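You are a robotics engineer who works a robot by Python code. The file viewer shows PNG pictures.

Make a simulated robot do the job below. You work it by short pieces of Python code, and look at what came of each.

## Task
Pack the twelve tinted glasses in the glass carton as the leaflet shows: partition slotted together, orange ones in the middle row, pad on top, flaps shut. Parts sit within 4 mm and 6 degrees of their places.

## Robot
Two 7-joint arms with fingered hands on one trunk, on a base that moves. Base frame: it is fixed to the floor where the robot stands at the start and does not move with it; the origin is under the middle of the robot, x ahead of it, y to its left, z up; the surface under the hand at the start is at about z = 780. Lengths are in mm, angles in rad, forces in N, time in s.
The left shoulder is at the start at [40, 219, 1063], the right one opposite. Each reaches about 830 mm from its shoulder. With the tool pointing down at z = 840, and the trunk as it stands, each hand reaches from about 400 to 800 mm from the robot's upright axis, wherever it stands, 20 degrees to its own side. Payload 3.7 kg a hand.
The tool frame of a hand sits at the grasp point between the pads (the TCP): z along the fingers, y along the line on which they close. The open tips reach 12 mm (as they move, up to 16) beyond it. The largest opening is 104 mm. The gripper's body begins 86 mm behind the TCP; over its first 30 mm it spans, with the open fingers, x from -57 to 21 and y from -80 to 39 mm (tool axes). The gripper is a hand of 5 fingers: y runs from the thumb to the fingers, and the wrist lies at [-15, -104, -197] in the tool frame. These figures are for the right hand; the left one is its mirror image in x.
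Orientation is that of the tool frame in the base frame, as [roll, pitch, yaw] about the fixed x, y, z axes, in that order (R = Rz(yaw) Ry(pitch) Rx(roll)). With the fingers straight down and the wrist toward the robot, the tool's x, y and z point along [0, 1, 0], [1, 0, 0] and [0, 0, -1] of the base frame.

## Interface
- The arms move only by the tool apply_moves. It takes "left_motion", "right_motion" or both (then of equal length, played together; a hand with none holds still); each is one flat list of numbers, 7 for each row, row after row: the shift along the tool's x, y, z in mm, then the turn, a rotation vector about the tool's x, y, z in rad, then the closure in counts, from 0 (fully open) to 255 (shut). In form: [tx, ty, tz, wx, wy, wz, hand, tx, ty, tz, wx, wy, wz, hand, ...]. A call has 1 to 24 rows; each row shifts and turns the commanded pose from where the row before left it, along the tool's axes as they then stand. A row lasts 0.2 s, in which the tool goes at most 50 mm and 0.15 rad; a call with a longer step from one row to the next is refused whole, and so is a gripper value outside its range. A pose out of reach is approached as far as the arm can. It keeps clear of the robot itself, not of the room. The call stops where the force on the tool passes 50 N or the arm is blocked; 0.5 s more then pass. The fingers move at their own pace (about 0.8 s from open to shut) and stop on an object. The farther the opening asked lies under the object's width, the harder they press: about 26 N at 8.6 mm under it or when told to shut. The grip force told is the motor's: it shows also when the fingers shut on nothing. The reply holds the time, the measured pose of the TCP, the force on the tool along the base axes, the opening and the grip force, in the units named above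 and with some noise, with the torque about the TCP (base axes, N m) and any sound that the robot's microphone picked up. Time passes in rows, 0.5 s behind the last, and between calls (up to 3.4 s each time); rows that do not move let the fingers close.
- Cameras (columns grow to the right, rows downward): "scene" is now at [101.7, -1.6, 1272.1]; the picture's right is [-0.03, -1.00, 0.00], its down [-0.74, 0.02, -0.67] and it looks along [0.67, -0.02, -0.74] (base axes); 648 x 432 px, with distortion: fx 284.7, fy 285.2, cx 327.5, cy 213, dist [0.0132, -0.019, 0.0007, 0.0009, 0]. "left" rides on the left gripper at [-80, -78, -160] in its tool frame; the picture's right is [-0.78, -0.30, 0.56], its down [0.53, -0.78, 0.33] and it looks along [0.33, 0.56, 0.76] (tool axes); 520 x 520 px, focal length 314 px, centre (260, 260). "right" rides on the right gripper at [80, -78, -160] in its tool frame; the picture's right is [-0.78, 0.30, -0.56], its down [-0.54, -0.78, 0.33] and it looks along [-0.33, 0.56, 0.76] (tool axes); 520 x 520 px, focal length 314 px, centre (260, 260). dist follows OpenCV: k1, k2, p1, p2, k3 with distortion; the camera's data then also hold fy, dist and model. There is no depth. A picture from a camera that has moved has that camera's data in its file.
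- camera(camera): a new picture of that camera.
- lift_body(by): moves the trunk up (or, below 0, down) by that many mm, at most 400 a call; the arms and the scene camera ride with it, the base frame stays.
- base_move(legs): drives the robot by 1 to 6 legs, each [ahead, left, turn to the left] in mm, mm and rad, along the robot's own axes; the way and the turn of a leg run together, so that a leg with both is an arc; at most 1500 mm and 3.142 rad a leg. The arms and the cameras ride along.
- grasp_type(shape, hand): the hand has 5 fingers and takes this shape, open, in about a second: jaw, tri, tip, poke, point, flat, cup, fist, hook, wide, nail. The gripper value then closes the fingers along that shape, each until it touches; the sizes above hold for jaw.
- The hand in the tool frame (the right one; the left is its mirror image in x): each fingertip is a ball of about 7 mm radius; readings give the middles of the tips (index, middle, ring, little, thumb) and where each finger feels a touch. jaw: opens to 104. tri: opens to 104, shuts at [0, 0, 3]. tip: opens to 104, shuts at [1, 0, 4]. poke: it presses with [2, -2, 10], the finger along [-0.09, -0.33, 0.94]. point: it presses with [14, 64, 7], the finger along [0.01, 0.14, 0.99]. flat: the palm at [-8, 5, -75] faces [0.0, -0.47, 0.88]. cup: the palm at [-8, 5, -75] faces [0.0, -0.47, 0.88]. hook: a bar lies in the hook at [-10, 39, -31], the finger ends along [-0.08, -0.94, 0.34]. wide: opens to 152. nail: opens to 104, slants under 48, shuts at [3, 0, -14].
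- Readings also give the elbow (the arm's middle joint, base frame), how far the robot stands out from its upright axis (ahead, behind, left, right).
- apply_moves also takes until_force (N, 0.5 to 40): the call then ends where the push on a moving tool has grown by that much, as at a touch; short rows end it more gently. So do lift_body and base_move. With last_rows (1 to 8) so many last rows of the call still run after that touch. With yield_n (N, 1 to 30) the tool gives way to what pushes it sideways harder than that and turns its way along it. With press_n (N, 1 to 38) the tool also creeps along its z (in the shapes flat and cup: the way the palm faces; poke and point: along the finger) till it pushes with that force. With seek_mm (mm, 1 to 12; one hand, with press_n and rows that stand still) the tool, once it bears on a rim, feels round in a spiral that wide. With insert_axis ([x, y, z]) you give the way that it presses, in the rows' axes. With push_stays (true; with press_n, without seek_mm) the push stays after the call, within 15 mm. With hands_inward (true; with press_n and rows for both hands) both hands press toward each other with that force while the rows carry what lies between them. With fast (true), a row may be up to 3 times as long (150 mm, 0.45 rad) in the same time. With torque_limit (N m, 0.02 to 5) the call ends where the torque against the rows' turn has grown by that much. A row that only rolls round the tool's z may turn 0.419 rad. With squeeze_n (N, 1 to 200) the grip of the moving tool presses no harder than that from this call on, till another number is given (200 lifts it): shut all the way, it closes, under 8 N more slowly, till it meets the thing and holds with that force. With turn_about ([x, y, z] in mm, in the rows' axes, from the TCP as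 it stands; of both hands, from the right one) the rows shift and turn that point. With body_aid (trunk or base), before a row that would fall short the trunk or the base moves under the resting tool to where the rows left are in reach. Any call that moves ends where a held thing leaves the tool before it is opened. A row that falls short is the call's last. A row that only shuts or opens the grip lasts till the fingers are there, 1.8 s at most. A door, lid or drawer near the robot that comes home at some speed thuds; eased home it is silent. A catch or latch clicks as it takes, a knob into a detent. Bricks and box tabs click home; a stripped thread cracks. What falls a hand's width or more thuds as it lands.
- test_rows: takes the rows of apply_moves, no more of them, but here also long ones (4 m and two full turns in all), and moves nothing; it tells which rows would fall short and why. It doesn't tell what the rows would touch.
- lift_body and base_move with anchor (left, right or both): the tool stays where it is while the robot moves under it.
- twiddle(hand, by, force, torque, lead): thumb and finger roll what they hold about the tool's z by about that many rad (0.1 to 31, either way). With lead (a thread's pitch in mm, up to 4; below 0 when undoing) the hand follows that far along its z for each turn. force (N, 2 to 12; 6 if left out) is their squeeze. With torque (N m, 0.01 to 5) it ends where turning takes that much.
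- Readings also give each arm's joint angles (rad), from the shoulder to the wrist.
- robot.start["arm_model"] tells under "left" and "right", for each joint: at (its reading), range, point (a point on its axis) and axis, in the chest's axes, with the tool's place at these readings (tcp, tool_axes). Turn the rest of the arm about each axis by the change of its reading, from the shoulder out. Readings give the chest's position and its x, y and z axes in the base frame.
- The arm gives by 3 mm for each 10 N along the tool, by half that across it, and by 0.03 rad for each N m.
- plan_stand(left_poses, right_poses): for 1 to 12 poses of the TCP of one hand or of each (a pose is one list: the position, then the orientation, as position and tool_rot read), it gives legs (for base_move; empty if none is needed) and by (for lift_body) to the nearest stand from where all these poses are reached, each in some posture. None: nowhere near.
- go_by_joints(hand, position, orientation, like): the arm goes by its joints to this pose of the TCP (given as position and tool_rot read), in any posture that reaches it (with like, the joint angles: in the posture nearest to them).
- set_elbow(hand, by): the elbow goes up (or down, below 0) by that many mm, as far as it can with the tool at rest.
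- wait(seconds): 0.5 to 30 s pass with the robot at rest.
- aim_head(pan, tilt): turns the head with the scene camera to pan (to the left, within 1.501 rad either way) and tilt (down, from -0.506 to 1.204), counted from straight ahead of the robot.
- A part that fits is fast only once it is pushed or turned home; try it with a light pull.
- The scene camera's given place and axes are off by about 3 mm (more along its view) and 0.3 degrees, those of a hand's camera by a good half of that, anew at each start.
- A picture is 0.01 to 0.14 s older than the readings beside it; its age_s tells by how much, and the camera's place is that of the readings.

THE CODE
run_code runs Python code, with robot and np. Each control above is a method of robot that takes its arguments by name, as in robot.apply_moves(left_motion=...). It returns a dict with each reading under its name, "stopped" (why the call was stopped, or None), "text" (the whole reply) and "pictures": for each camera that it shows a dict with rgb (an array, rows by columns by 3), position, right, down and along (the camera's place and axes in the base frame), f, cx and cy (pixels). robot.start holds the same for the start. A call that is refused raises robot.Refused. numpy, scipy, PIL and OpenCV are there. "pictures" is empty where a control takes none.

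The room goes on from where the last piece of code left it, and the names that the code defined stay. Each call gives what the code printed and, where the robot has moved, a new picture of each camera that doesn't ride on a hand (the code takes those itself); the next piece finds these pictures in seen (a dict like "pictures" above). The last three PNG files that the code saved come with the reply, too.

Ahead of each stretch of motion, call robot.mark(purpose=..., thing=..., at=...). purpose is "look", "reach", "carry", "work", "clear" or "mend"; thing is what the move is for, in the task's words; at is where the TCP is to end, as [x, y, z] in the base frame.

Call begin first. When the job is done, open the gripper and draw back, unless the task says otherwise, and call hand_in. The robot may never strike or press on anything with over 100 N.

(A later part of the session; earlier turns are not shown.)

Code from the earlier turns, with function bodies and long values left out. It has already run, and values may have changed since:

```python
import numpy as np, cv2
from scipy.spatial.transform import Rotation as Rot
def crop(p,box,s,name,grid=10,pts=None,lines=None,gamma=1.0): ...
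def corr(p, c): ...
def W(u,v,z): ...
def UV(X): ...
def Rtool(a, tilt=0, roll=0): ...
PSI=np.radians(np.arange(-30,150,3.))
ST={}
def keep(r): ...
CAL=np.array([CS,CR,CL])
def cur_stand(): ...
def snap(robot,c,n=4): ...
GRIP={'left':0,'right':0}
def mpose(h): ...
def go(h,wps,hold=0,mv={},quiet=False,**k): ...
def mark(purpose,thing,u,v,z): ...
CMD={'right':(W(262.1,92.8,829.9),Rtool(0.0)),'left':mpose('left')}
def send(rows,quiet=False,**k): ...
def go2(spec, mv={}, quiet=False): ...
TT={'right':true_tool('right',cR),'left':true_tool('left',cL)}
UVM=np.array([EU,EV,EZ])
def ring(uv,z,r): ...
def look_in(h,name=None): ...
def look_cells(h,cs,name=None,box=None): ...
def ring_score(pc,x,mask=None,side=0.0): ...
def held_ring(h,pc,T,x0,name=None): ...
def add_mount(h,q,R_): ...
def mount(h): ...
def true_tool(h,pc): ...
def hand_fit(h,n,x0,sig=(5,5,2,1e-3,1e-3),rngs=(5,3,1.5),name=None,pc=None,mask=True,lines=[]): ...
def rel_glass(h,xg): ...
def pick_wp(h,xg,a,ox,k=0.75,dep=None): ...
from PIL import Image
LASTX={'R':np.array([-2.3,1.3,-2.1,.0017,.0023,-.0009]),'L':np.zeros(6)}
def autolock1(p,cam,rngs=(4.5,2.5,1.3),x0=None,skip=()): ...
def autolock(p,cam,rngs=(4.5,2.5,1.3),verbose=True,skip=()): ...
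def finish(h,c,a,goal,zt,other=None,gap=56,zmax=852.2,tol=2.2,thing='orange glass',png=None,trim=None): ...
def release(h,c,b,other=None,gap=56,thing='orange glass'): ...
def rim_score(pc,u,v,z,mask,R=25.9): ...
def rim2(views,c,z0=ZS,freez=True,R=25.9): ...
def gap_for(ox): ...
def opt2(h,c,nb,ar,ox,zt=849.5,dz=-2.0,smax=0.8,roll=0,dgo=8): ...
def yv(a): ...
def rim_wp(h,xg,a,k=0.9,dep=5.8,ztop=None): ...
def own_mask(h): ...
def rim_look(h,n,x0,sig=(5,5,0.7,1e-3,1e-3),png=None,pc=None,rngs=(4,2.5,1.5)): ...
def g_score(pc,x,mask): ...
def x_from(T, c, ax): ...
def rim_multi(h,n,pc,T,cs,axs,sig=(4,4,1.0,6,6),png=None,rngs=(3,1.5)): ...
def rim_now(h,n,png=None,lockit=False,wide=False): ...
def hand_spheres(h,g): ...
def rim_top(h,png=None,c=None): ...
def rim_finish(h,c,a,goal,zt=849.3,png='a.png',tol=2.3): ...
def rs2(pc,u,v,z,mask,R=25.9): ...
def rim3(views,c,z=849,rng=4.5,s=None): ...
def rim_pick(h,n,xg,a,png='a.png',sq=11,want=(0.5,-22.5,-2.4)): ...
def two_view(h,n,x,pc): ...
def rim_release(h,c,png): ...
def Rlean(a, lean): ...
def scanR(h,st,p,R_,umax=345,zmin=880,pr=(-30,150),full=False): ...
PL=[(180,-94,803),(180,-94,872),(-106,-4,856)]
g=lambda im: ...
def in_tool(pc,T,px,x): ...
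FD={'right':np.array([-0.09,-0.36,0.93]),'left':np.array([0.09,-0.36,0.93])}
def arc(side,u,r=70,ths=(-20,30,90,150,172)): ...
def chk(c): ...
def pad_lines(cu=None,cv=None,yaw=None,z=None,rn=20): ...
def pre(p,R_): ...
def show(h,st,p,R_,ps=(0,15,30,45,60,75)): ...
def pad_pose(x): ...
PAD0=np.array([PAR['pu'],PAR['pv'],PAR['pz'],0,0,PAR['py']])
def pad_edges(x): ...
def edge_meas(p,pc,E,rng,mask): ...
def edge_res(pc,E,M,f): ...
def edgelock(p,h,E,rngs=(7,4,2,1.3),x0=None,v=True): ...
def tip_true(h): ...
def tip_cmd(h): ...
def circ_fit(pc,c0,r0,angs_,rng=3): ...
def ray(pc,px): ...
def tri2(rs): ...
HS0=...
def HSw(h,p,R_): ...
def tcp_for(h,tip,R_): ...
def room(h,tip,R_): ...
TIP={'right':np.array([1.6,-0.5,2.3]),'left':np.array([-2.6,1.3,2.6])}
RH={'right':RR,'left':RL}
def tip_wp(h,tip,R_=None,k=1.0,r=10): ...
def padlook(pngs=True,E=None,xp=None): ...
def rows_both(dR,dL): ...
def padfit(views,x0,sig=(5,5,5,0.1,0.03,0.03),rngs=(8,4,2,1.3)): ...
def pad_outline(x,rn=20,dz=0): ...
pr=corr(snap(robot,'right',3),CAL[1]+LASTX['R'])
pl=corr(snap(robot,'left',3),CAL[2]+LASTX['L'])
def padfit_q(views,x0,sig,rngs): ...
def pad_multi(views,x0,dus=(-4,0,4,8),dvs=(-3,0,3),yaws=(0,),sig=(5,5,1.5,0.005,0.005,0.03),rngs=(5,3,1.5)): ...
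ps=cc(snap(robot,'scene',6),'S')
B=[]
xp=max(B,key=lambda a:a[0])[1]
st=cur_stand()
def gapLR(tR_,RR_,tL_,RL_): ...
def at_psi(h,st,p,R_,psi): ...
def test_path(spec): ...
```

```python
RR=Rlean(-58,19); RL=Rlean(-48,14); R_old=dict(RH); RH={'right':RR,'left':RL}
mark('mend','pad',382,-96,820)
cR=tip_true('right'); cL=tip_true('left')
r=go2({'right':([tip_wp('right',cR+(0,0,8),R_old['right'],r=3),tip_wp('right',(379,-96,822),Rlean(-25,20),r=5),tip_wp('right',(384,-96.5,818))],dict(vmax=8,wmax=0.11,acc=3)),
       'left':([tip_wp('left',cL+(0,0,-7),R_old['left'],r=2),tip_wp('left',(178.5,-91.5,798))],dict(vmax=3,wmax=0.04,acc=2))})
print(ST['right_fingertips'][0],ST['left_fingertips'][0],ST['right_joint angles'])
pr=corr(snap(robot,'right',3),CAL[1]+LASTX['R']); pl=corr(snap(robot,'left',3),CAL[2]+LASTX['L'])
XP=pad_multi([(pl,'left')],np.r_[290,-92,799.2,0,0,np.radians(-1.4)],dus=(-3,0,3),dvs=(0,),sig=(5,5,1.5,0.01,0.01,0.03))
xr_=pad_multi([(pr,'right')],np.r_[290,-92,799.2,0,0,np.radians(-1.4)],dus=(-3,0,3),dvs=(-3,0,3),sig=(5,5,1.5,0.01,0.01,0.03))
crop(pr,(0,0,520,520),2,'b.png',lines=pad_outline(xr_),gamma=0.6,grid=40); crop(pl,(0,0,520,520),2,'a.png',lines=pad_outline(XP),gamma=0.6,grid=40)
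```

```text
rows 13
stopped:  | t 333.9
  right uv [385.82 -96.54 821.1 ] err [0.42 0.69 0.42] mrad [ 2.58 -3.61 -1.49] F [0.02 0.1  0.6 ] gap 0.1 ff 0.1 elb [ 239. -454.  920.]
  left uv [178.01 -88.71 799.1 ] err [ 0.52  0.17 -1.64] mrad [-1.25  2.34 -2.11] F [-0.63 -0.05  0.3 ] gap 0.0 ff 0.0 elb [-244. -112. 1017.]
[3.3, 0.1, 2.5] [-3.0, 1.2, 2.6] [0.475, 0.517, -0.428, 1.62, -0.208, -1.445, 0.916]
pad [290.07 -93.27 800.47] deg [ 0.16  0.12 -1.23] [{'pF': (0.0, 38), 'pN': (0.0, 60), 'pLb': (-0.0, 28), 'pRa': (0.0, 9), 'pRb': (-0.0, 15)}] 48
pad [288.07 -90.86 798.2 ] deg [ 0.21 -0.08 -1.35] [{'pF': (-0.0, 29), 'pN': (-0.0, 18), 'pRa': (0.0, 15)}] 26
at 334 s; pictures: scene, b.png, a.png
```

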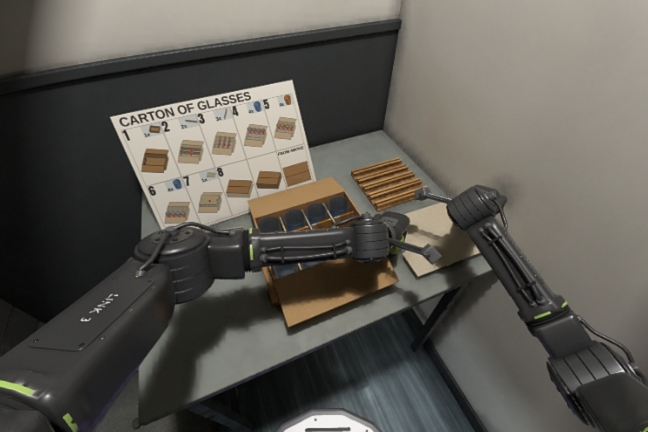

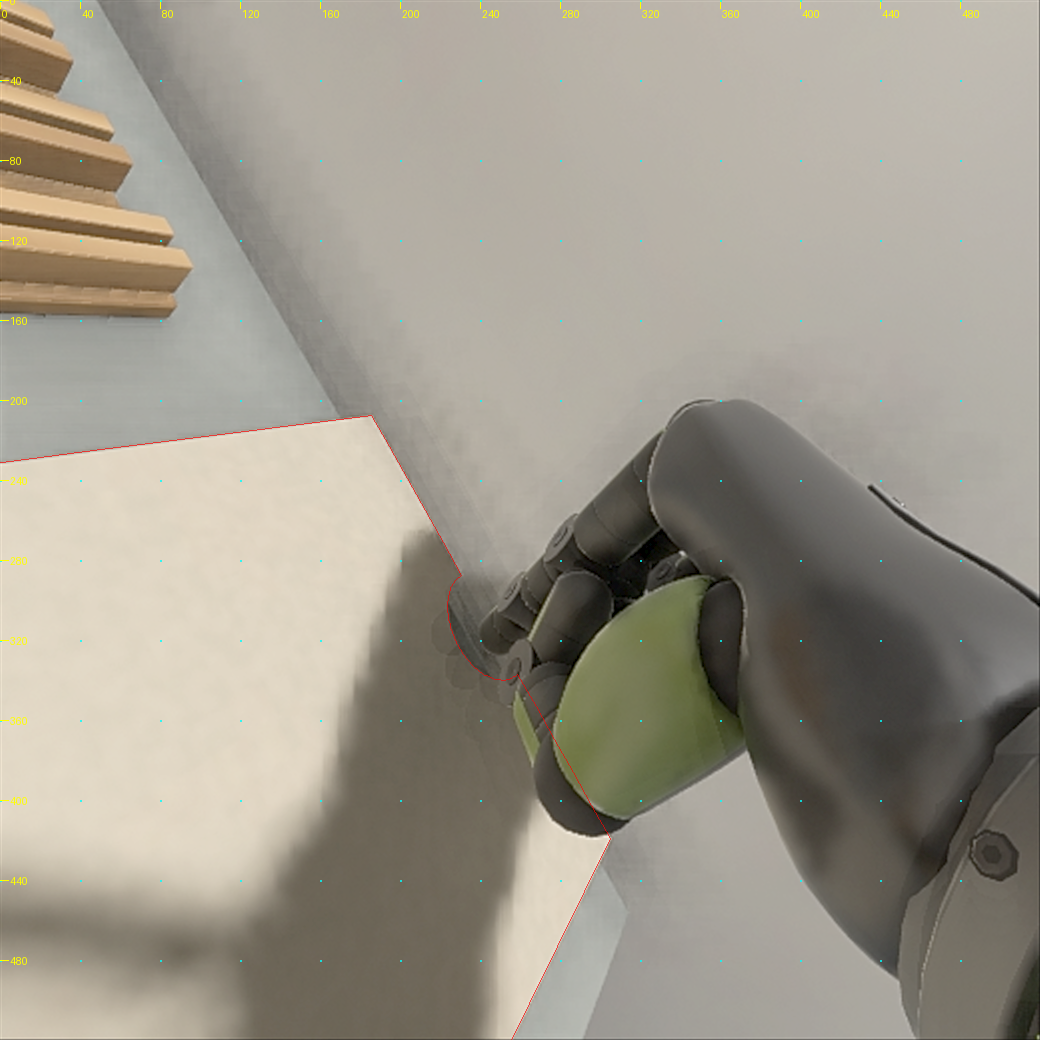

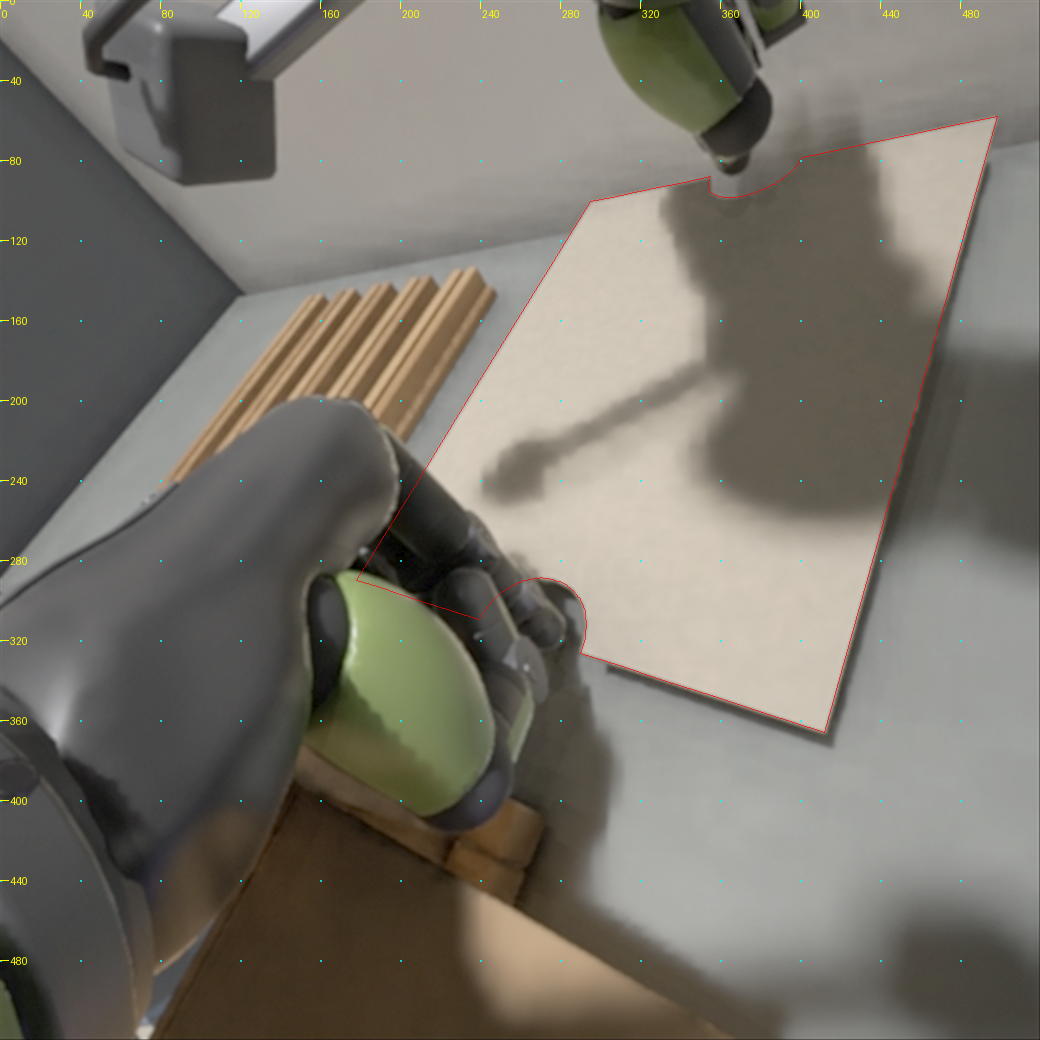

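```python
PAD1=np.r_[289.2,-92.2,799.2,0,0,np.radians(-1.3)]
def padlook(xp,pngs=True,x0=None):
    out={}
    for h in ('right','left'):
        pc=edgelock(snap(robot,h,4),h,pad_edges(xp),rngs=(5,3,1.5)); out[h]=pc
        ft=np.array(ST[h+'_fingertips'][0]); print('  ',h,'tip true',tip_true(h),'cmd',tip_cmd(h),ft)
        if pngs:
            T=TT[h]; cir=[T[0]+T[1]@TIP[h]+7*(np.cos(t)*np.array(pc['right'])+np.sin(t)*np.array(pc['down'])) for t in np.linspace(0,6.3,24)]
            crop(pc,(170,230,330,390) if h=='right' else (190,230,350,390),6,'b.png' if h=='right' else 'a.png',lines=pad_outline(xp)+[cir],gamma=0.6,grid=20)
    return out
o=padlook(PAD1,False)
tR=np.array([393.3,-94.6,797.2])
mark('mend','pad',*tR)
r=go('right',[tip_wp('right',tR+(-0.3,0,10),r=4),tip_wp('right',tR)],mv=dict(until_force=2),vmax=5,wmax=0.03,acc=3,vend=2)
o=padlook(PAD1)
```

```text
lock R [ 0.6  1.6 -0.9] [-1.6  0.1 -0.8] {'pF': (0.0, 29), 'pN': (0.0, 18), 'pRa': (-0.0, 15)} [26, 26]
   right tip true [383.68 -95.87 817.12] cmd [384.95 -96.13 818.09] [3.3 0.1 2.5]
lock L [-0.5  3.7 -0.3] [ 1.4  4.  -1.3] {'pF': (0.1, 38), 'pN': (0.0, 60), 'pLb': (-0.0, 28), 'pRa': (0.0, 9), 'pRb': (-0.0, 15)} [47, 47]
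   left tip true [177.89 -92.39 796.42] cmd [180.74 -89.94 798.87] [-3.   1.2  2.6]
stopped:  | t 335.7
  right uv [396.15 -95.93 801.1 ] err [1.12 0.02 0.33] mrad [ 3.09 -4.45  2.68] F [ 0.2  -0.46  0.2 ] gap 0.1 ff 0.0 elb [ 236. -454.  915.]
lock R [-0.2  1.1 -1. ] [-2.3  0.4 -1. ] {'pF': (0.0, 28), 'pN': (-0.0, 15), 'pRa': (-0.0, 17), 'pRb': (-0.0, 3)} [28, 25]
   right tip true [394.06 -95.57 797.44] cmd [394.58 -94.86 798.18] [3.3 0.1 2.5]
lock L [-0.5  3.6 -0.2] [ 1.2  4.  -1.2] {'pF': (0.1, 38), 'pN': (0.0, 60), 'pLb': (-0.0, 28), 'pRa': (-0.0, 9), 'pRb': (-0.0, 13)} [46, 46]
   left tip true [177.89 -92.36 796.45] cmd [180.74 -89.94 798.87] [-3.   1.2  2.6]
at 336 s; pictures: scene, b.png, a.png
```

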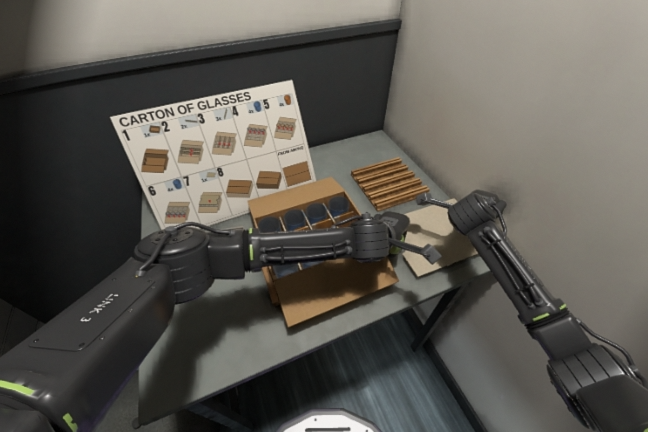

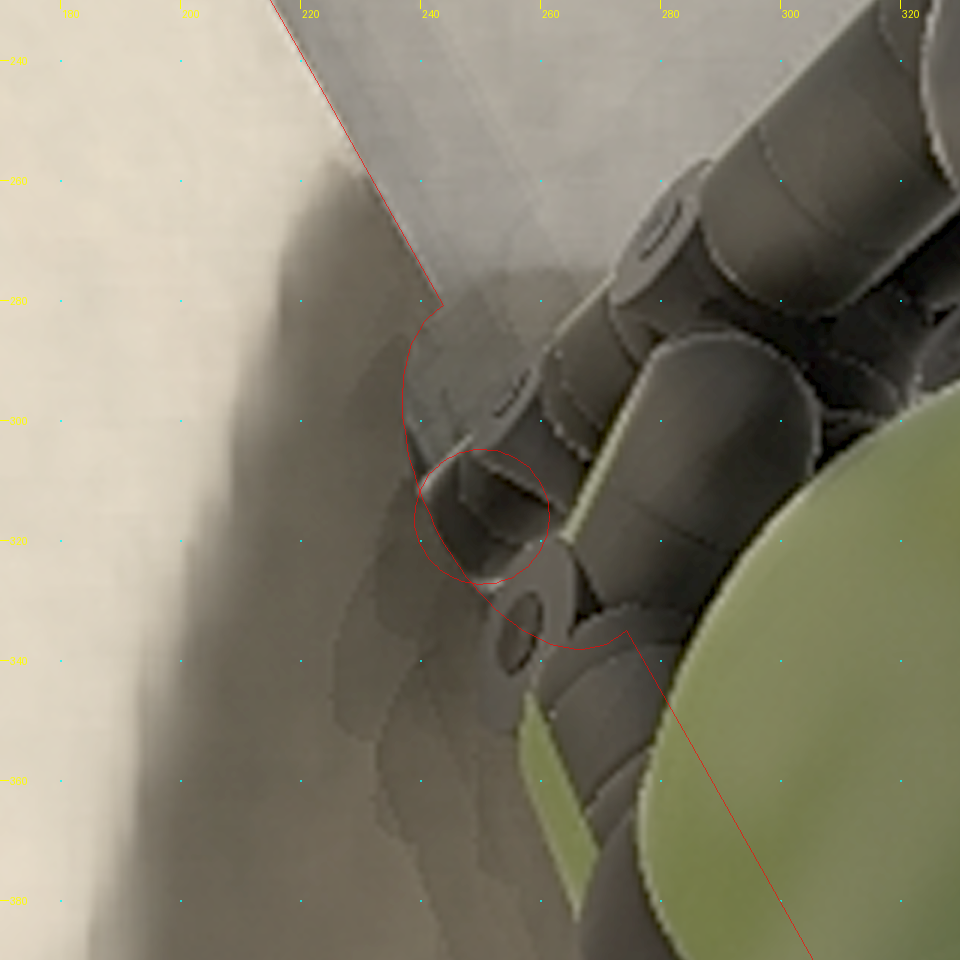

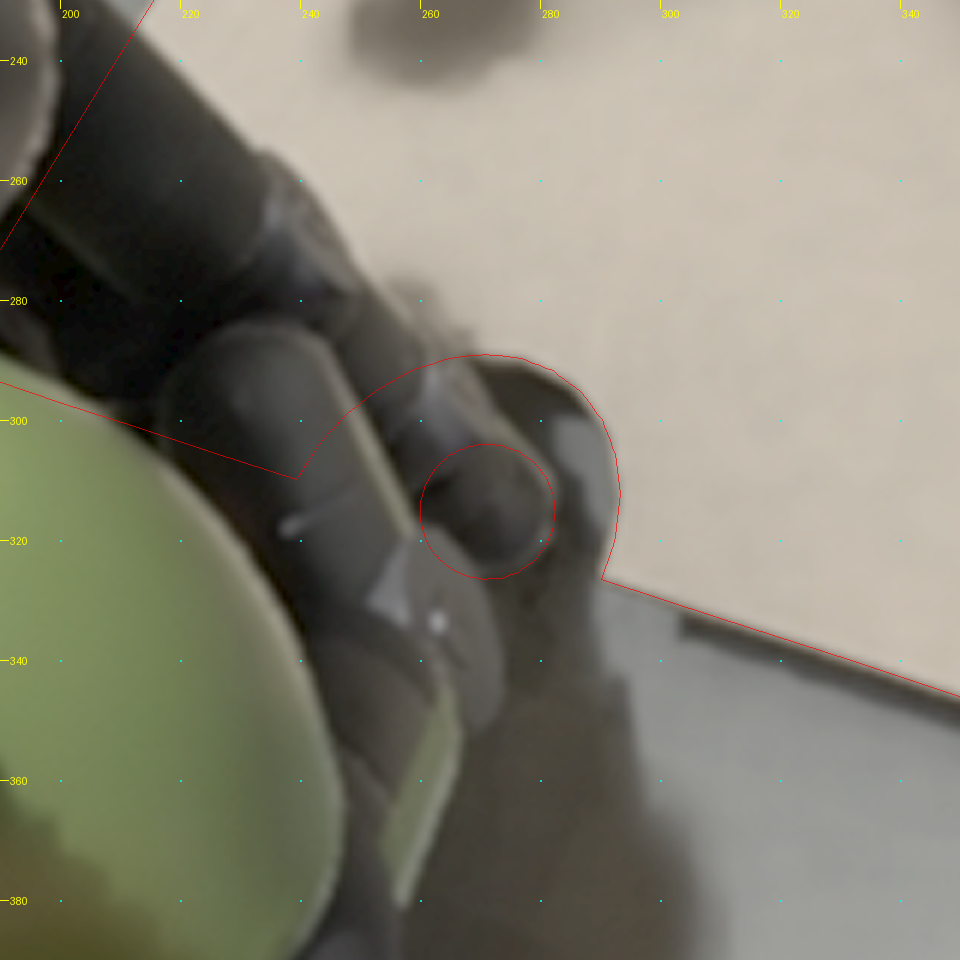

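```python
mark('work','pad',391,-95,797)
r=send(rows_both([(-0.8,0.1,0),(-1.2,0.2,-0.2),(-0.4,0,0)],[(2.5,1,0.1),(4,1.4,0.2),(2,0.4,0)]),quiet=True)
Z=[(0,0,0)]*4
r=send(rows_both(Z,Z),press_n=5,hands_inward=True)
def contacts():
    for h in ('right','left'):
        t=ST.get(h+'_touch'); f=np.array(ST[h+'_fingertips'][0])
        if t and t[0] is not None and h+'_touch' in r: print(h,'touch from ball (u,v,z)',UVM@RH[h]@(np.array(t[0])-f),'tip',f)
        else: print(h,'no touch',f)
contacts(); o=padlook(PAD1)
```

```text
stopped:  | t 337.9
  right uv [389.79 -95.02 801.  ] err [0. 0. 0.] mrad [0. 0. 0.] F [ 2.86 -0.07  1.5 ] gap 0.1 ff 0.1 elb [ 234. -455.  913.]
  left uv [189.87 -86.41 799.4 ] err [0. 0. 0.] mrad [0. 0. 0.] F [-2.75  0.56  0.6 ] gap 0.0 ff 0.1 elb [-231. -112. 1019.]
  >> left_mean force: [-0.56, 2.24, 0.04] | left_touch: [[-5.5, 5.0, 3.2], -, -, -, -] | right_mean force: [0.57, -2.14, 0.05] | right_touch: [[5.3, -0.8, 2.3], -, -, -, -]
right touch from ball (u,v,z) [-5.5  -0.04  0.12] tip [2.6 3.6 4.2]
left touch from ball (u,v,z) [6.73 2.34 0.44] tip [-2.8 -1.5  2. ]
lock R [ 0.1  1.1 -1.9] [-3.6  2.3  1.3] {'pF': (0.0, 30), 'pN': (-0.1, 16), 'pRa': (0.0, 16)} [23, 23]
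   right tip true [388.05 -94.29 798.33] cmd [389.35 -93.92 798.41] [2.6 3.6 4.2]
lock L [-3.7  5.1 -1.1] [ 6.8 10.2  0.9] {'pF': (0.5, 37), 'pN': (0.1, 58), 'pLb': (-0.1, 30), 'pRa': (-0.2, 10), 'pRb': (-0.0, 14)} [26, 38]
   left tip true [188.63 -88.08 797.06] cmd [193.12 -87.48 797.53] [-2.8 -1.5  2. ]
at 338 s; pictures: scene, b.png, a.png
```

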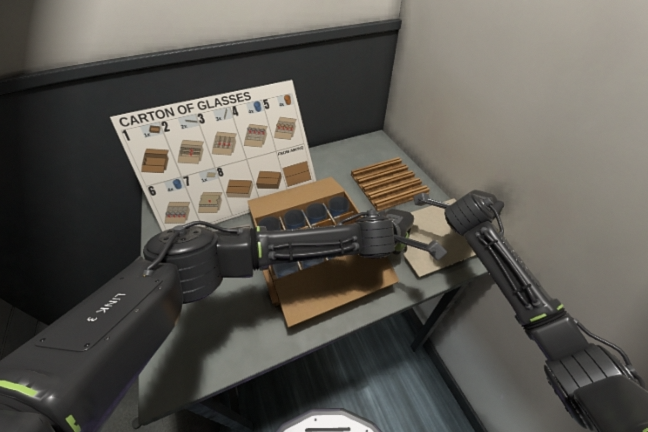

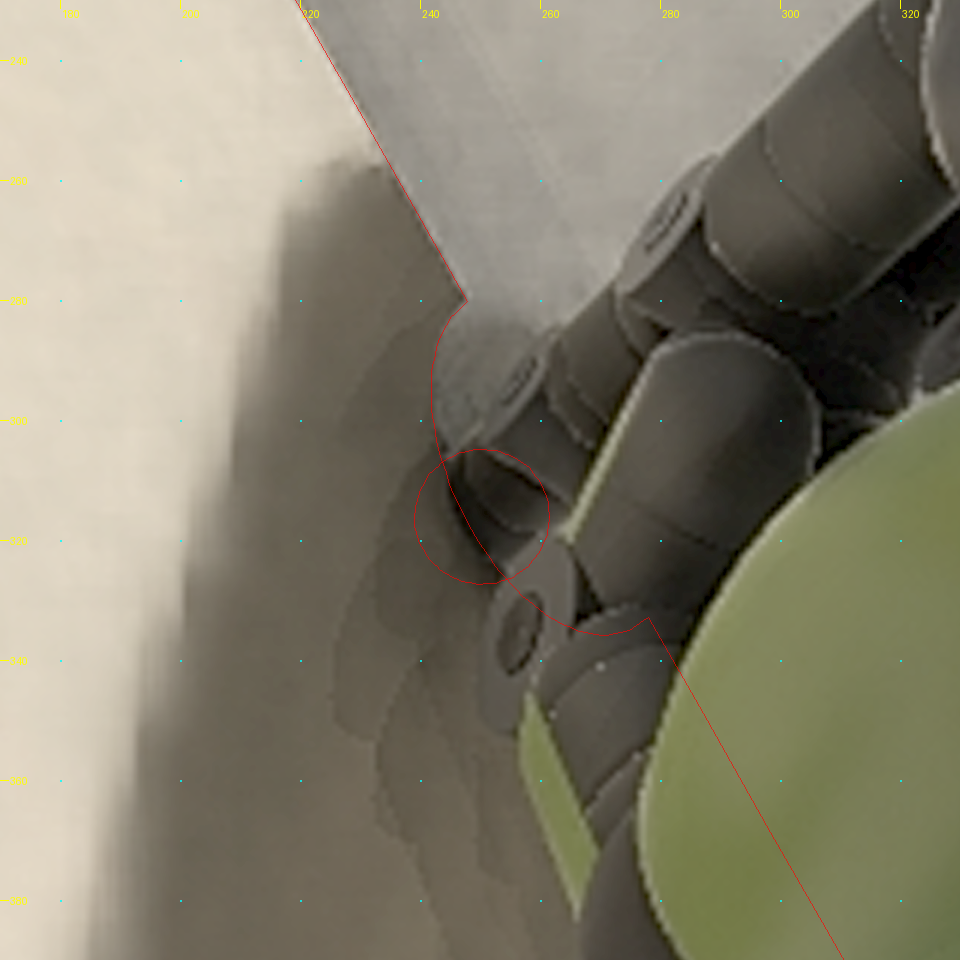

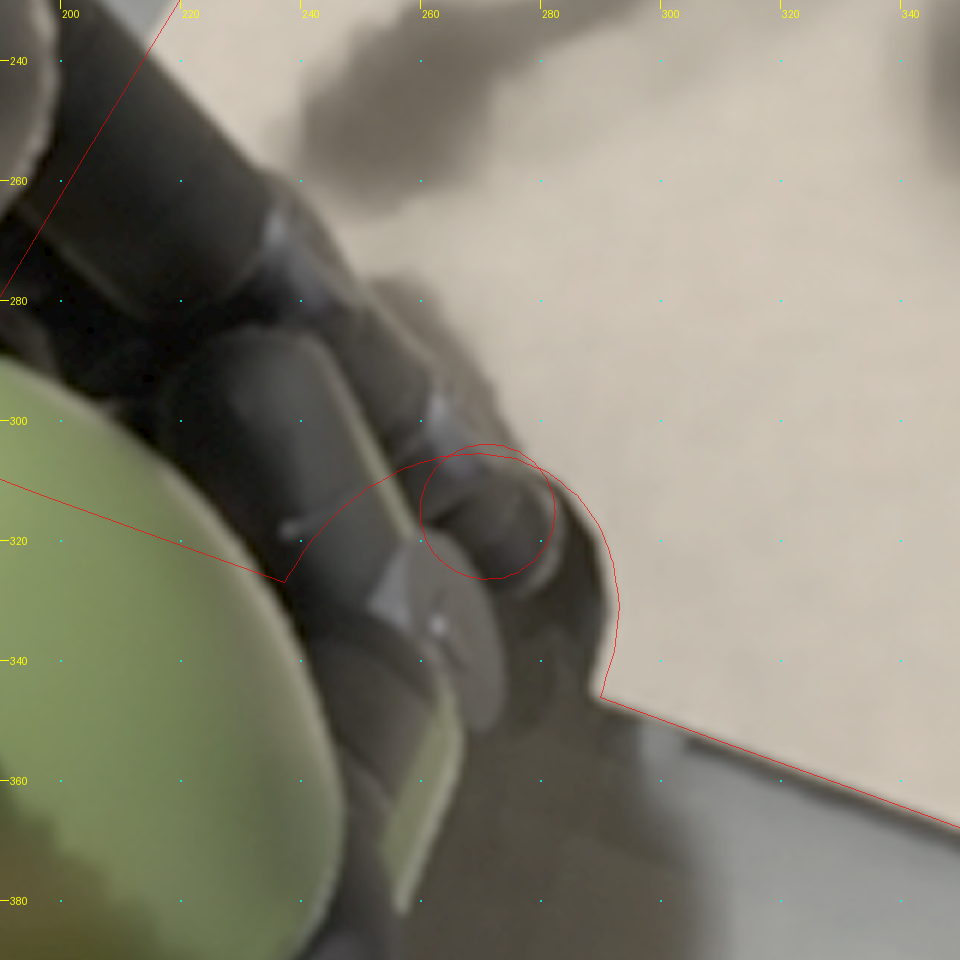

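```python
D=[(0,0,0),(0,0,0),(0,0,1.5),(0,0,3.5),(0,0,4)]
mark('carry','pad',390,-95,810)
r=send(rows_both(D,D),press_n=5,hands_inward=True); contacts()
LASTX['R']=np.array([0,1.2,-1.2,-.002,0.001,0.0]); LASTX['L']=np.array([0.2,2.8,-1.2,.001,.002,0])
pr=corr(snap(robot,'right',3),CAL[1]+LASTX['R']); pl=corr(snap(robot,'left',3),CAL[2]+LASTX['L'])
def pad_held(views,x0,rolls=(0,-3,3,-7,7),dus=(0,),rngs=(7,3.5,1.5)):
    B=[padfit_q(views,np.array(x0)+(du,0,0,np.radians(ro),0,0),(5,5,3,0.1,0.02,0.02),rngs) for ro in rolls for du in dus]; s,x,o=max(B,key=lambda a:a[0])
    print('pad',x[:3],'deg',np.degrees(x[3:]),o,[round(b[0]) for b in B]); return x
xp=pad_held([(pl,'left')],PAD1+(1,0,9,0,0,0),dus=(0,3))
xp=pad_held([(pl,'left'),(pr,'right')],xp,rolls=(0,))
crop(pl,(100,0,520,420),2.4,'a.png',lines=pad_outline(xp),gamma=0.7,grid=40)
```

```text
stopped:  | t 339.4
  right uv [390.3  -95.45 810.7 ] err [0. 0. 0.] mrad [0. 0. 0.] F [ 6.31 -0.28 -0.3 ] gap 0.1 ff 0.0 elb [ 237. -452.  917.]
  left uv [190.88 -87.79 808.8 ] err [0. 0. 0.] mrad [0. 0. 0.] F [-7.3   0.42 -0.2 ] gap 0.0 ff 0.0 elb [-233. -113. 1025.]
  >> left_touch: [[-5.7, 6.8, 2.9], -, -, -, -] | right_touch: [[4.4, 0.2, 3.9], -, -, -, -]
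right touch from ball (u,v,z) [-5.13 -0.39 -2.09] tip [1.8 5.1 3.6]
left touch from ball (u,v,z) [8.14 2.46 2.13] tip [-1.9 -1.1  3. ]
pad [291.4  -92.62 807.35] deg [ 3.31  0.31 -0.9 ] [{'pF': (0.0, 37), 'pN': (-0.0, 59), 'pLb': (-0.0, 30), 'pRa': (0.0, 10), 'pRb': (-0.0, 14)}] [49, 49, 49, 49, 49, 49, 19, 48, 49, 49]
pad [291.16 -92.05 807.08] deg [ 3.35  0.18 -0.55] [{'pF': (-0.4, 37), 'pN': (0.7, 39), 'pLb': (-0.1, 30), 'pRa': (0.3, 11), 'pRb': (0.0, 14)}, {'pF': (0.7, 30), 'pN': (0.0, 17), 'pRa': (-0.2, 18)}] [48]
at 339 s; pictures: scene, a.png
```

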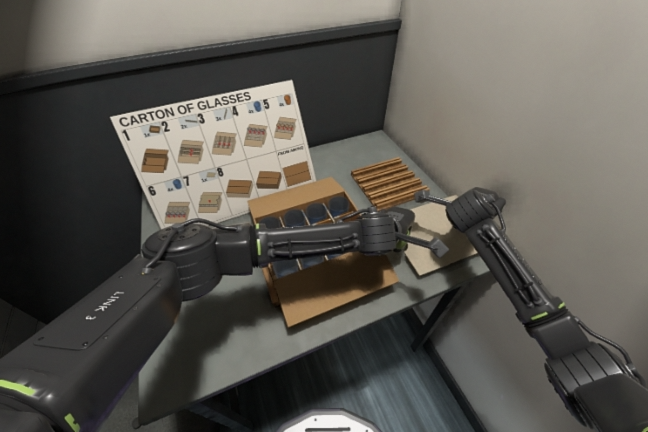

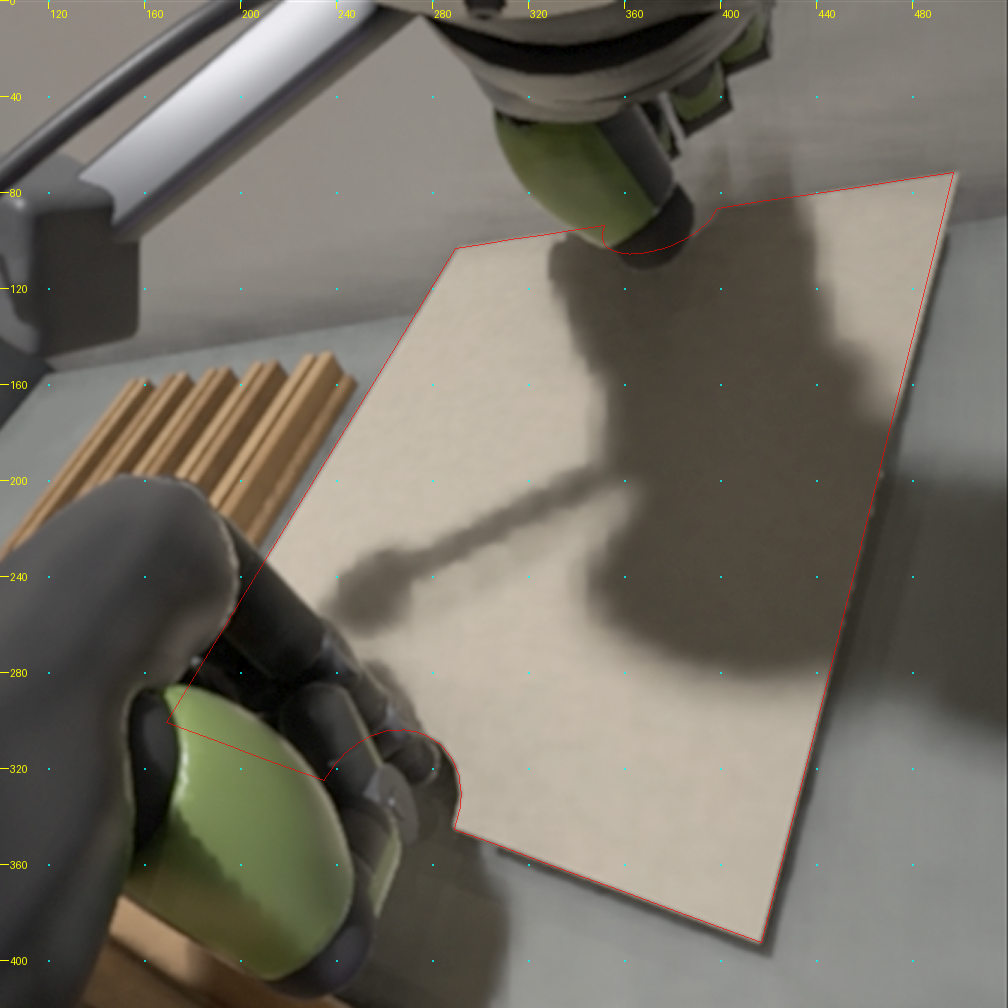

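```python
r=keep(robot.wait(seconds=1.5)); print([l for l in r['text'].split('\n') if 'force' in l or 'touch' in l]); contacts()
pr=corr(snap(robot,'right',3),CAL[1]+LASTX['R']); pl=corr(snap(robot,'left',3),CAL[2]+LASTX['L'])
xp=pad_held([(pl,'left')],xp,rolls=(0,3,7))
```

```text
['left_ft_force: [-0.3, 0.1, 0.9]', 'left_mean force: [-0.44, 0.98, 0.04]', 'left_finger_force: 0.0', 'right_ft_force: [-0.3, -0.5, -0.2]', 'right_mean force: [0.18, -1.08, 0.04]', 'right_finger_force: 0.0']
right no touch [2.2 0.2 3.1]
left no touch [-1.9 -1.1  3. ]
pad [290.85 -94.05 814.43] deg [ 0.99  5.75 -2.83] [{'pF': (0.3, 8), 'pN': (0.0, 60), 'pLb': (-0.1, 28), 'pRa': (-0.1, 9), 'pRb': (0.1, 18)}] [33, 27, 26]
at 341 s; pictures: scene
```

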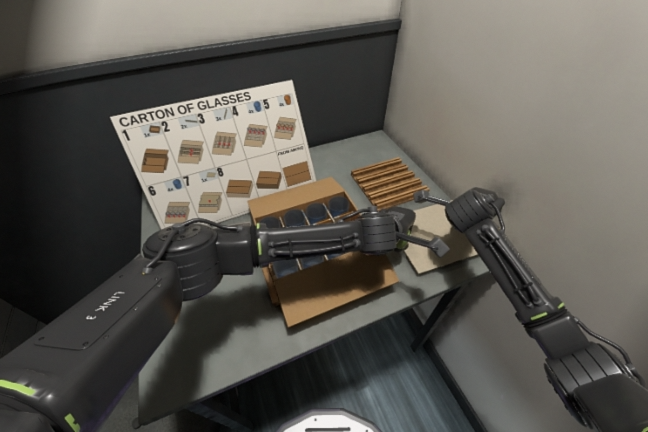

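```python
print(r['text'])
B=[]
for dz,pit in ((0,0),(3,2.6),(5,4),(9,4),(12,6),(16,8),(3,-2.6)):
  for du in (0,5):
    B.append(padfit_q([(pl,'left')],PAD1+(du,0,dz,0,np.radians(pit),0),(5,5,5,0.05,0.05,0.03),(7,3,1.5)))
for s,x,o in sorted(B,key=lambda a:-a[0])[:4]: print(round(s),x[:3],np.degrees(x[3:]),o)
xp=max(B,key=lambda a:a[0])[1]
crop(pl,(100,0,520,420),2.4,'a.png',lines=pad_outline(xp),gamma=0.7,grid=40); crop(pr,(0,100,420,520),2.4,'b.png',lines=pad_outline(xp),gamma=0.6,grid=40)
```

```text
clock: 340.9
left_position: [563.9, -204.7, 808.3]
left_tool_rot: [2.961, 0.162, 0.952]
left_ft_force: [-0.3, 0.1, 0.9]
left_mean force: [-0.44, 0.98, 0.04]
left_torque: [0.0, 0.01, 0.03]
left_finger_gap: 0.0
left_finger_force: 0.0
left_shape: poke
left_fingertips: [[-1.9, -1.1, 3.0], [9.1, -3.8, -46.7], [25.5, -6.7, -54.2], [37.3, -8.1, -62.3], [-6.2, -4.1, -41.1]]
left_joint angles: [1.126, -0.014, -1.588, 1.332, 0.438, -0.906, 1.257]
left_elbow: [438.8, 200.6, 1019.7]
right_position: [602.1, -394.7, 809.8]
right_tool_rot: [2.853, 0.176, 0.768]
right_ft_force: [-0.3, -0.5, -0.2]
right_mean force: [0.18, -1.08, 0.04]
right_torque: [0.0, 0.01, -0.01]
right_finger_gap: 0.1
right_finger_force: 0.0
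right_shape: poke
right_fingertips: [[2.2, 0.2, 3.1], [-9.0, -3.4, -46.6], [-25.3, -7.5, -54.9], [-36.4, -9.2, -62.4], [6.0, -2.9, -42.0]]
right_joint angles: [0.468, 0.506, -0.428, 1.59, -0.222, -1.415, 0.922]
right_elbow: [219.6, -333.1, 917.0]
trunk travel left (down, up): [-395.0, 77.0]
robot x, y, heading: [91.5, 55.2, -0.138]
stands out: [604.0, 346.0, 272.0, 442.0]
chest position: [92.8, 52.6, 1158.0]
chest axes: [[0.99, -0.1411, -0.0024], [0.1411, 0.99, 0.0016], [0.0021, -0.002, 1.0]]
head pan, tilt: [-0.024, 0.834]
48 [297.53 -91.53 798.76] [ 0.14  0.21 -3.92] [{'pF': (-0.0, 38), 'pN': (-0.0, 60), 'pLb': (-0.0, 27), 'pRa': (-0.0, 9), 'pRb': (-0.0, 19)}]
48 [297.53 -91.54 798.78] [ 0.13  0.22 -3.92] [{'pF': (-0.0, 38), 'pN': (0.0, 60), 'pLb': (-0.0, 27), 'pRa': (0.0, 9), 'pRb': (0.0, 19)}]
48 [297.52 -91.54 798.79] [ 0.13  0.22 -3.92] [{'pF': (-0.0, 38), 'pN': (0.0, 60), 'pLb': (-0.0, 27), 'pRa': (-0.0, 9), 'pRb': (-0.0, 19)}]
48 [297.54 -91.53 798.76] [ 0.14  0.21 -3.93] [{'pF': (-0.0, 38), 'pN': (0.0, 60), 'pLb': (-0.0, 27), 'pRa': (-0.0, 9), 'pRb': (-0.0, 19)}]
at 341 s; pictures: a.png, b.png
```

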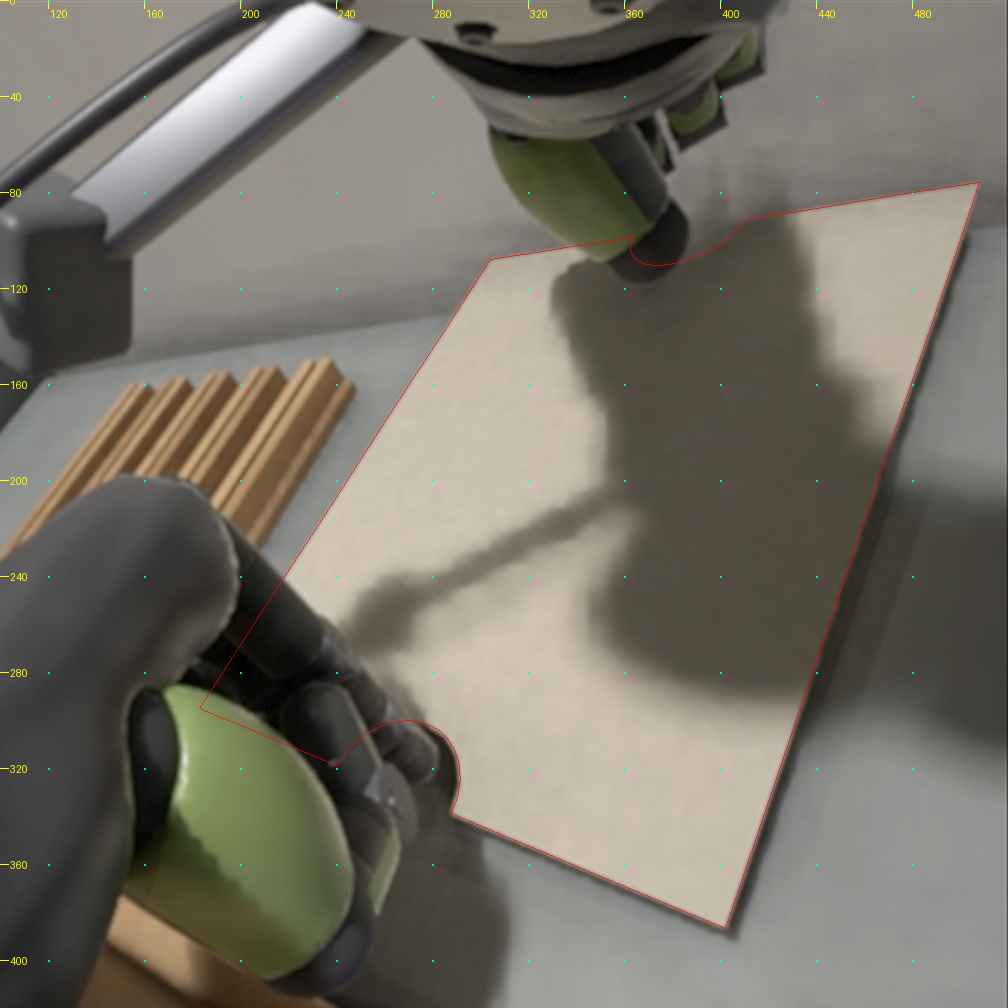

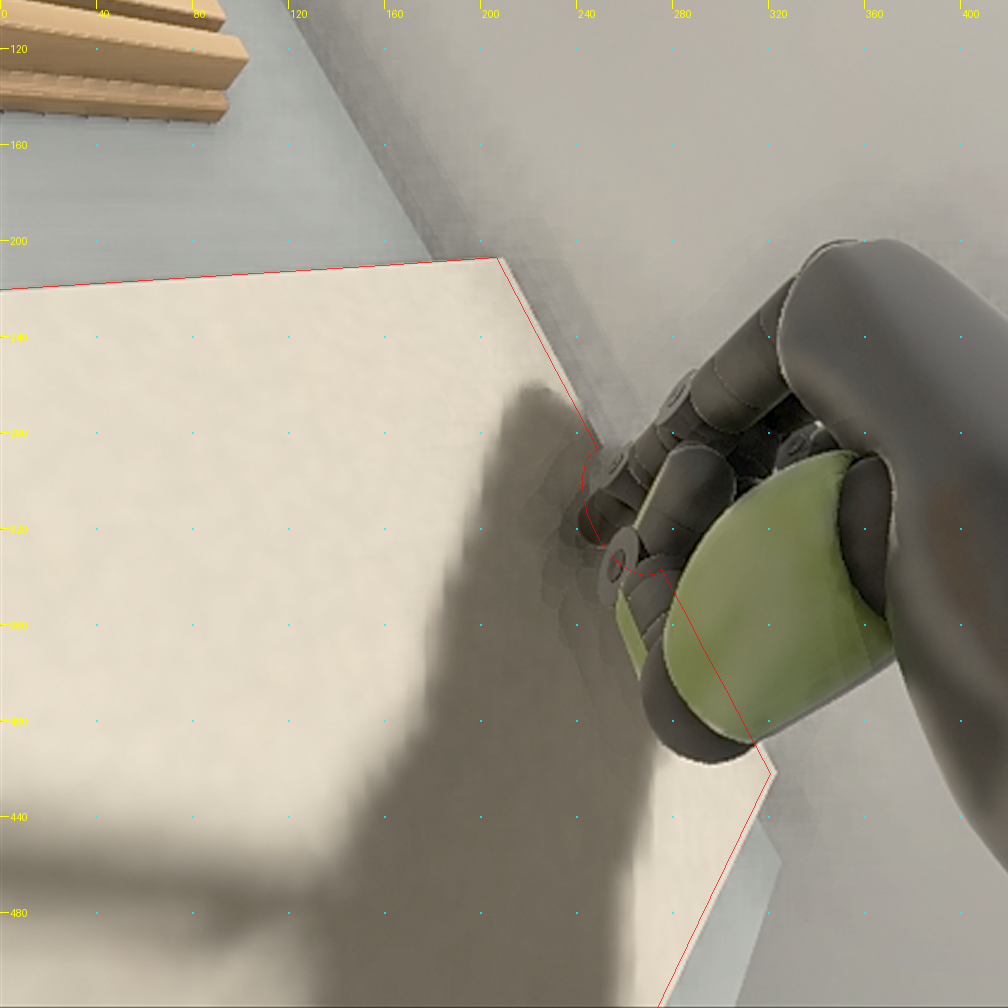

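```python
st=cur_stand()
for a_ in (-25,-35,-45,-55):
    for out in (4,7):
        ls=np.arange(5,40,0.5); f=[np.degrees(np.arctan2((UVM@Rlean(a_,l)@FD['left'])[0],-(UVM@Rlean(a_,l)@FD['left'])[2])) for l in ls]; l=ls[np.abs(np.array(f)-out).argmin()]
        print('left',a_,'lean',l,'outward',out,room('left',(192,-88,790.5),Rlean(a_,l)),[round(scanR('left',st,p,Rlean(a_,l)),2) for p in PL])
for a_ in (-50,-60,-70):
    R_=Rtool(a_,10); off=UVM@R_@np.array([0.5,51,4])
    print('right',a_,[at_psi('right',st,np.array(p)-off,R_,45) for p in [(402,-100,790),(402,-100,872),(240,-50,872),(98,-6,845)]],off, UVM@R_@np.array([0,-54,3])-off)
```

```text
left -25 lean 18.0 outward 4 {'wall': (np.float64(231.4), 25), 'carton': (np.float64(2.6), 22), 'pad': (np.float64(11.0), 7)} [np.float64(0.34), np.float64(0.36), np.float64(0.4)]
left -25 lean 21.0 outward 7 {'wall': (np.float64(235.3), 0), 'carton': (np.float64(-2.6), 22), 'pad': (np.float64(10.0), 7)} [np.float64(0.37), np.float64(0.38), np.float64(0.4)]
left -35 lean 21.0 outward 4 {'wall': (np.float64(235.2), 1), 'carton': (np.float64(-1.5), 22), 'pad': (np.float64(10.8), 7)} [np.float64(0.41), np.float64(0.43), np.float64(0.43)]
left -35 lean 24.0 outward 7 {'wall': (np.float64(235.4), 0), 'carton': (np.float64(-6.6), 22), 'pad': (np.float64(9.9), 7)} [np.float64(0.44), np.float64(0.46), np.float64(0.43)]
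left -45 lean 23.0 outward 4 {'wall': (np.float64(232.8), 6), 'carton': (np.float64(-3.4), 22), 'pad': (np.float64(11.0), 7)} [np.float64(0.47), np.float64(0.49), np.float64(0.47)]
left -45 lean 26.0 outward 7 {'wall': (np.float64(234.8), 6), 'carton': (np.float64(-8.5), 22), 'pad': (np.float64(9.9), 19)} [np.float64(0.49), np.float64(0.51), np.float64(0.48)]
left -55 lean 24.5 outward 4 {'wall': (np.float64(229.0), 6), 'carton': (np.float64(-9.4), 21), 'pad': (np.float64(8.9), 19)} [np.float64(0.51), np.float64(0.54), np.float64(0.53)]
left -55 lean 27.5 outward 7 {'wall': (np.float64(231.1), 6), 'carton': (np.float64(-14.5), 21), 'pad': (np.float64(7.6), 19)} [np.float64(0.53), np.float64(0.56), np.float64(0.54)]
right -50 ['0.50j6 eu278', '0.31j6 eu299', '0.11j6 eu256', '0.08j6 eu182'] [ 37.62  32.22 -12.8 ] [-78.76 -66.74  19.22]
right -60 ['0.43j6 eu275', '0.24j6 eu296', '0.04j6 eu248', '0.02j6 eu168'] [ 42.64  25.2  -12.8 ] [-89.15 -52.05  19.22]
right -70 ['0.36j6 eu272', '0.17j6 eu292', '-0.03j6 eu239', '-0.03j6 eu154'] [ 46.37  17.41 -12.8 ] [-96.83 -35.78  19.22]
at 341 s; pictures: none, as the robot has not moved
```

```python
HS0=np.r_[HS0[:22],[(-45,5,-92,13),(-45,-20,-108,14),(-42,-45,-125,15),(0,-25,-108,18),(-15,15,-100,22)],HS0[23:]]
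for a_,l in ((-25,18),(-25,21),(-30,20),(-30,23),(-35,21),(-40,22)):
    R_=Rlean(a_,l); print(a_,l,room('left',(192,-88,790.5),R_)['carton'],UVM@R_@FD['left'])
TIP_poke=dict(TIP)
def test_path2(spec):
    rows={}
    for h,L in spec.items():
        p0,R0_=CMD[h]; v=[]
        for tip,R_,t in L:
            p=W(*tip)-R_@t; v+=[*(R0_.T@(p-p0)),*Rot.from_matrix(R0_.T@R_).as_rotvec(),0]; p0,R0_=p,R_
        rows[h+'_motion']=[float(a) for a in v]
    t=robot.test_rows(**rows)['text']; return ' '.join(l for l in t.split('\n') if 'fingertips at' not in l)
R2=Rlean(-30,21); tl=TIP['left']; tr=np.array([0.5,51,4])
for a_ in (-45,-55,-62):
    R1=Rtool(a_,10)
    print(a_,test_path2({'right':[(p,R1,tr) for p in ((380,-100,850),(402,-100,790),(400,-100,880),(97,-6,880),(97,-6,843))],'left':[(p,R2,tl) for p in ((192,-88,790),(194,-88,790),(194,-88,880),(-106,-6,880),(-106,-6,843))]}))
```

```text
-25 18 (np.float64(1.8), 22) [ 0.07 -0.29 -0.96]
-25 21 (np.float64(-3.0), 22) [ 0.12 -0.29 -0.95]
-30 20 (np.float64(0.1), 22) [ 0.08 -0.27 -0.96]
-30 23 (np.float64(-4.8), 22) [ 0.13 -0.27 -0.96]
-35 21 (np.float64(0.3), 22) [ 0.07 -0.24 -0.97]
-40 22 (np.float64(0.9), 22) [ 0.07 -0.22 -0.97]
-45 every row is in reach
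-55 every row is in reach
-62 every row is in reach
at 341 s; pictures: scene
```

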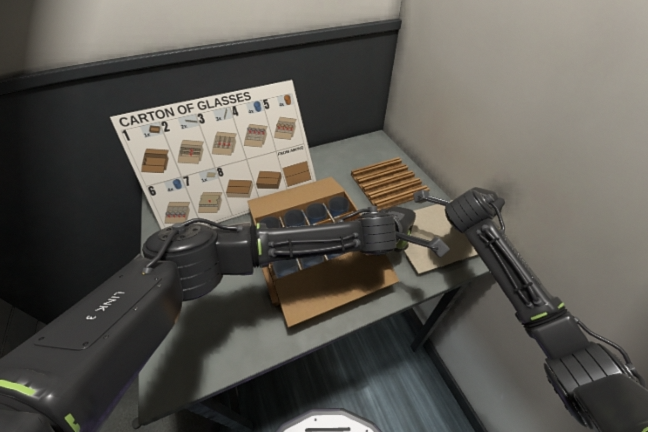

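```python
for h,pc in (('right',pr),('left',pl)): CMD[h]=mpose(h); TT[h]=true_tool(h,pc)
RL=Rlean(-42,22); RR=Rtool(-58,10); R_old=dict(RH); RH={'right':RR,'left':RL}
cr=UV(CMD['right'][0])
mark('mend','pad',335,-120,850)
r=go2({'right':([dict(p=W(cr[0]-12,cr[1]-3,cr[2]+16),R=R_old['right'],r=8),dict(p=W(335,-120,848),R=RR)],dict(vmax=14,wmax=0.09,acc=5)),
       'left':([tip_wp('left',(191,-88,802))],dict(vmax=3,wmax=0.04,acc=2))})
r=keep(robot.grasp_type(shape='tip',hand='right')); GRIP['right']=0; print(r['stopped'],ST['right_fingertips'],ST['right_finger_gap'],np.round(ST['right_ft_force'],1))
b=snap(robot,'right',3); a=snap(robot,'left',3); s=snap(robot,'scene',3)
Image.fromarray(g(b['rgb'])).resize((1040,1040),Image.BICUBIC).save('b.png')
Image.fromarray(g(a['rgb'])).resize((1040,1040),Image.BICUBIC).save('a.png')
Image.fromarray(g(s['rgb'][130:290,340:580])).resize((1200,800),Image.BICUBIC).save('c.png')
```

```text
rows 9
stopped:  | t 343.1
  right uv [ 337.43 -119.47  849.1 ] err [2.43 0.53 1.1 ] mrad [ 4.42  0.47 -2.13] F [ 0.98 -0.65 -1.  ] gap 0.1 ff 0.1 elb [ 240. -433.  925.]
  left uv [190.86 -85.31 805.5 ] err [-1.75  0.75  1.13] mrad [5.32 0.57 2.31] F [-0.03  0.32  0.5 ] gap 0.0 ff 0.0 elb [-250. -122.  991.]
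None [[0.3, 52.7, 3.8], [-9.0, -3.4, -46.6], [-25.3, -7.5, -54.9], [-36.5, -9.0, -62.1], [0.3, -57.3, 2.1]] 95.4 [-0.5  1.   0.8]
at 344 s; pictures: scene, b.png, a.png, c.png
```

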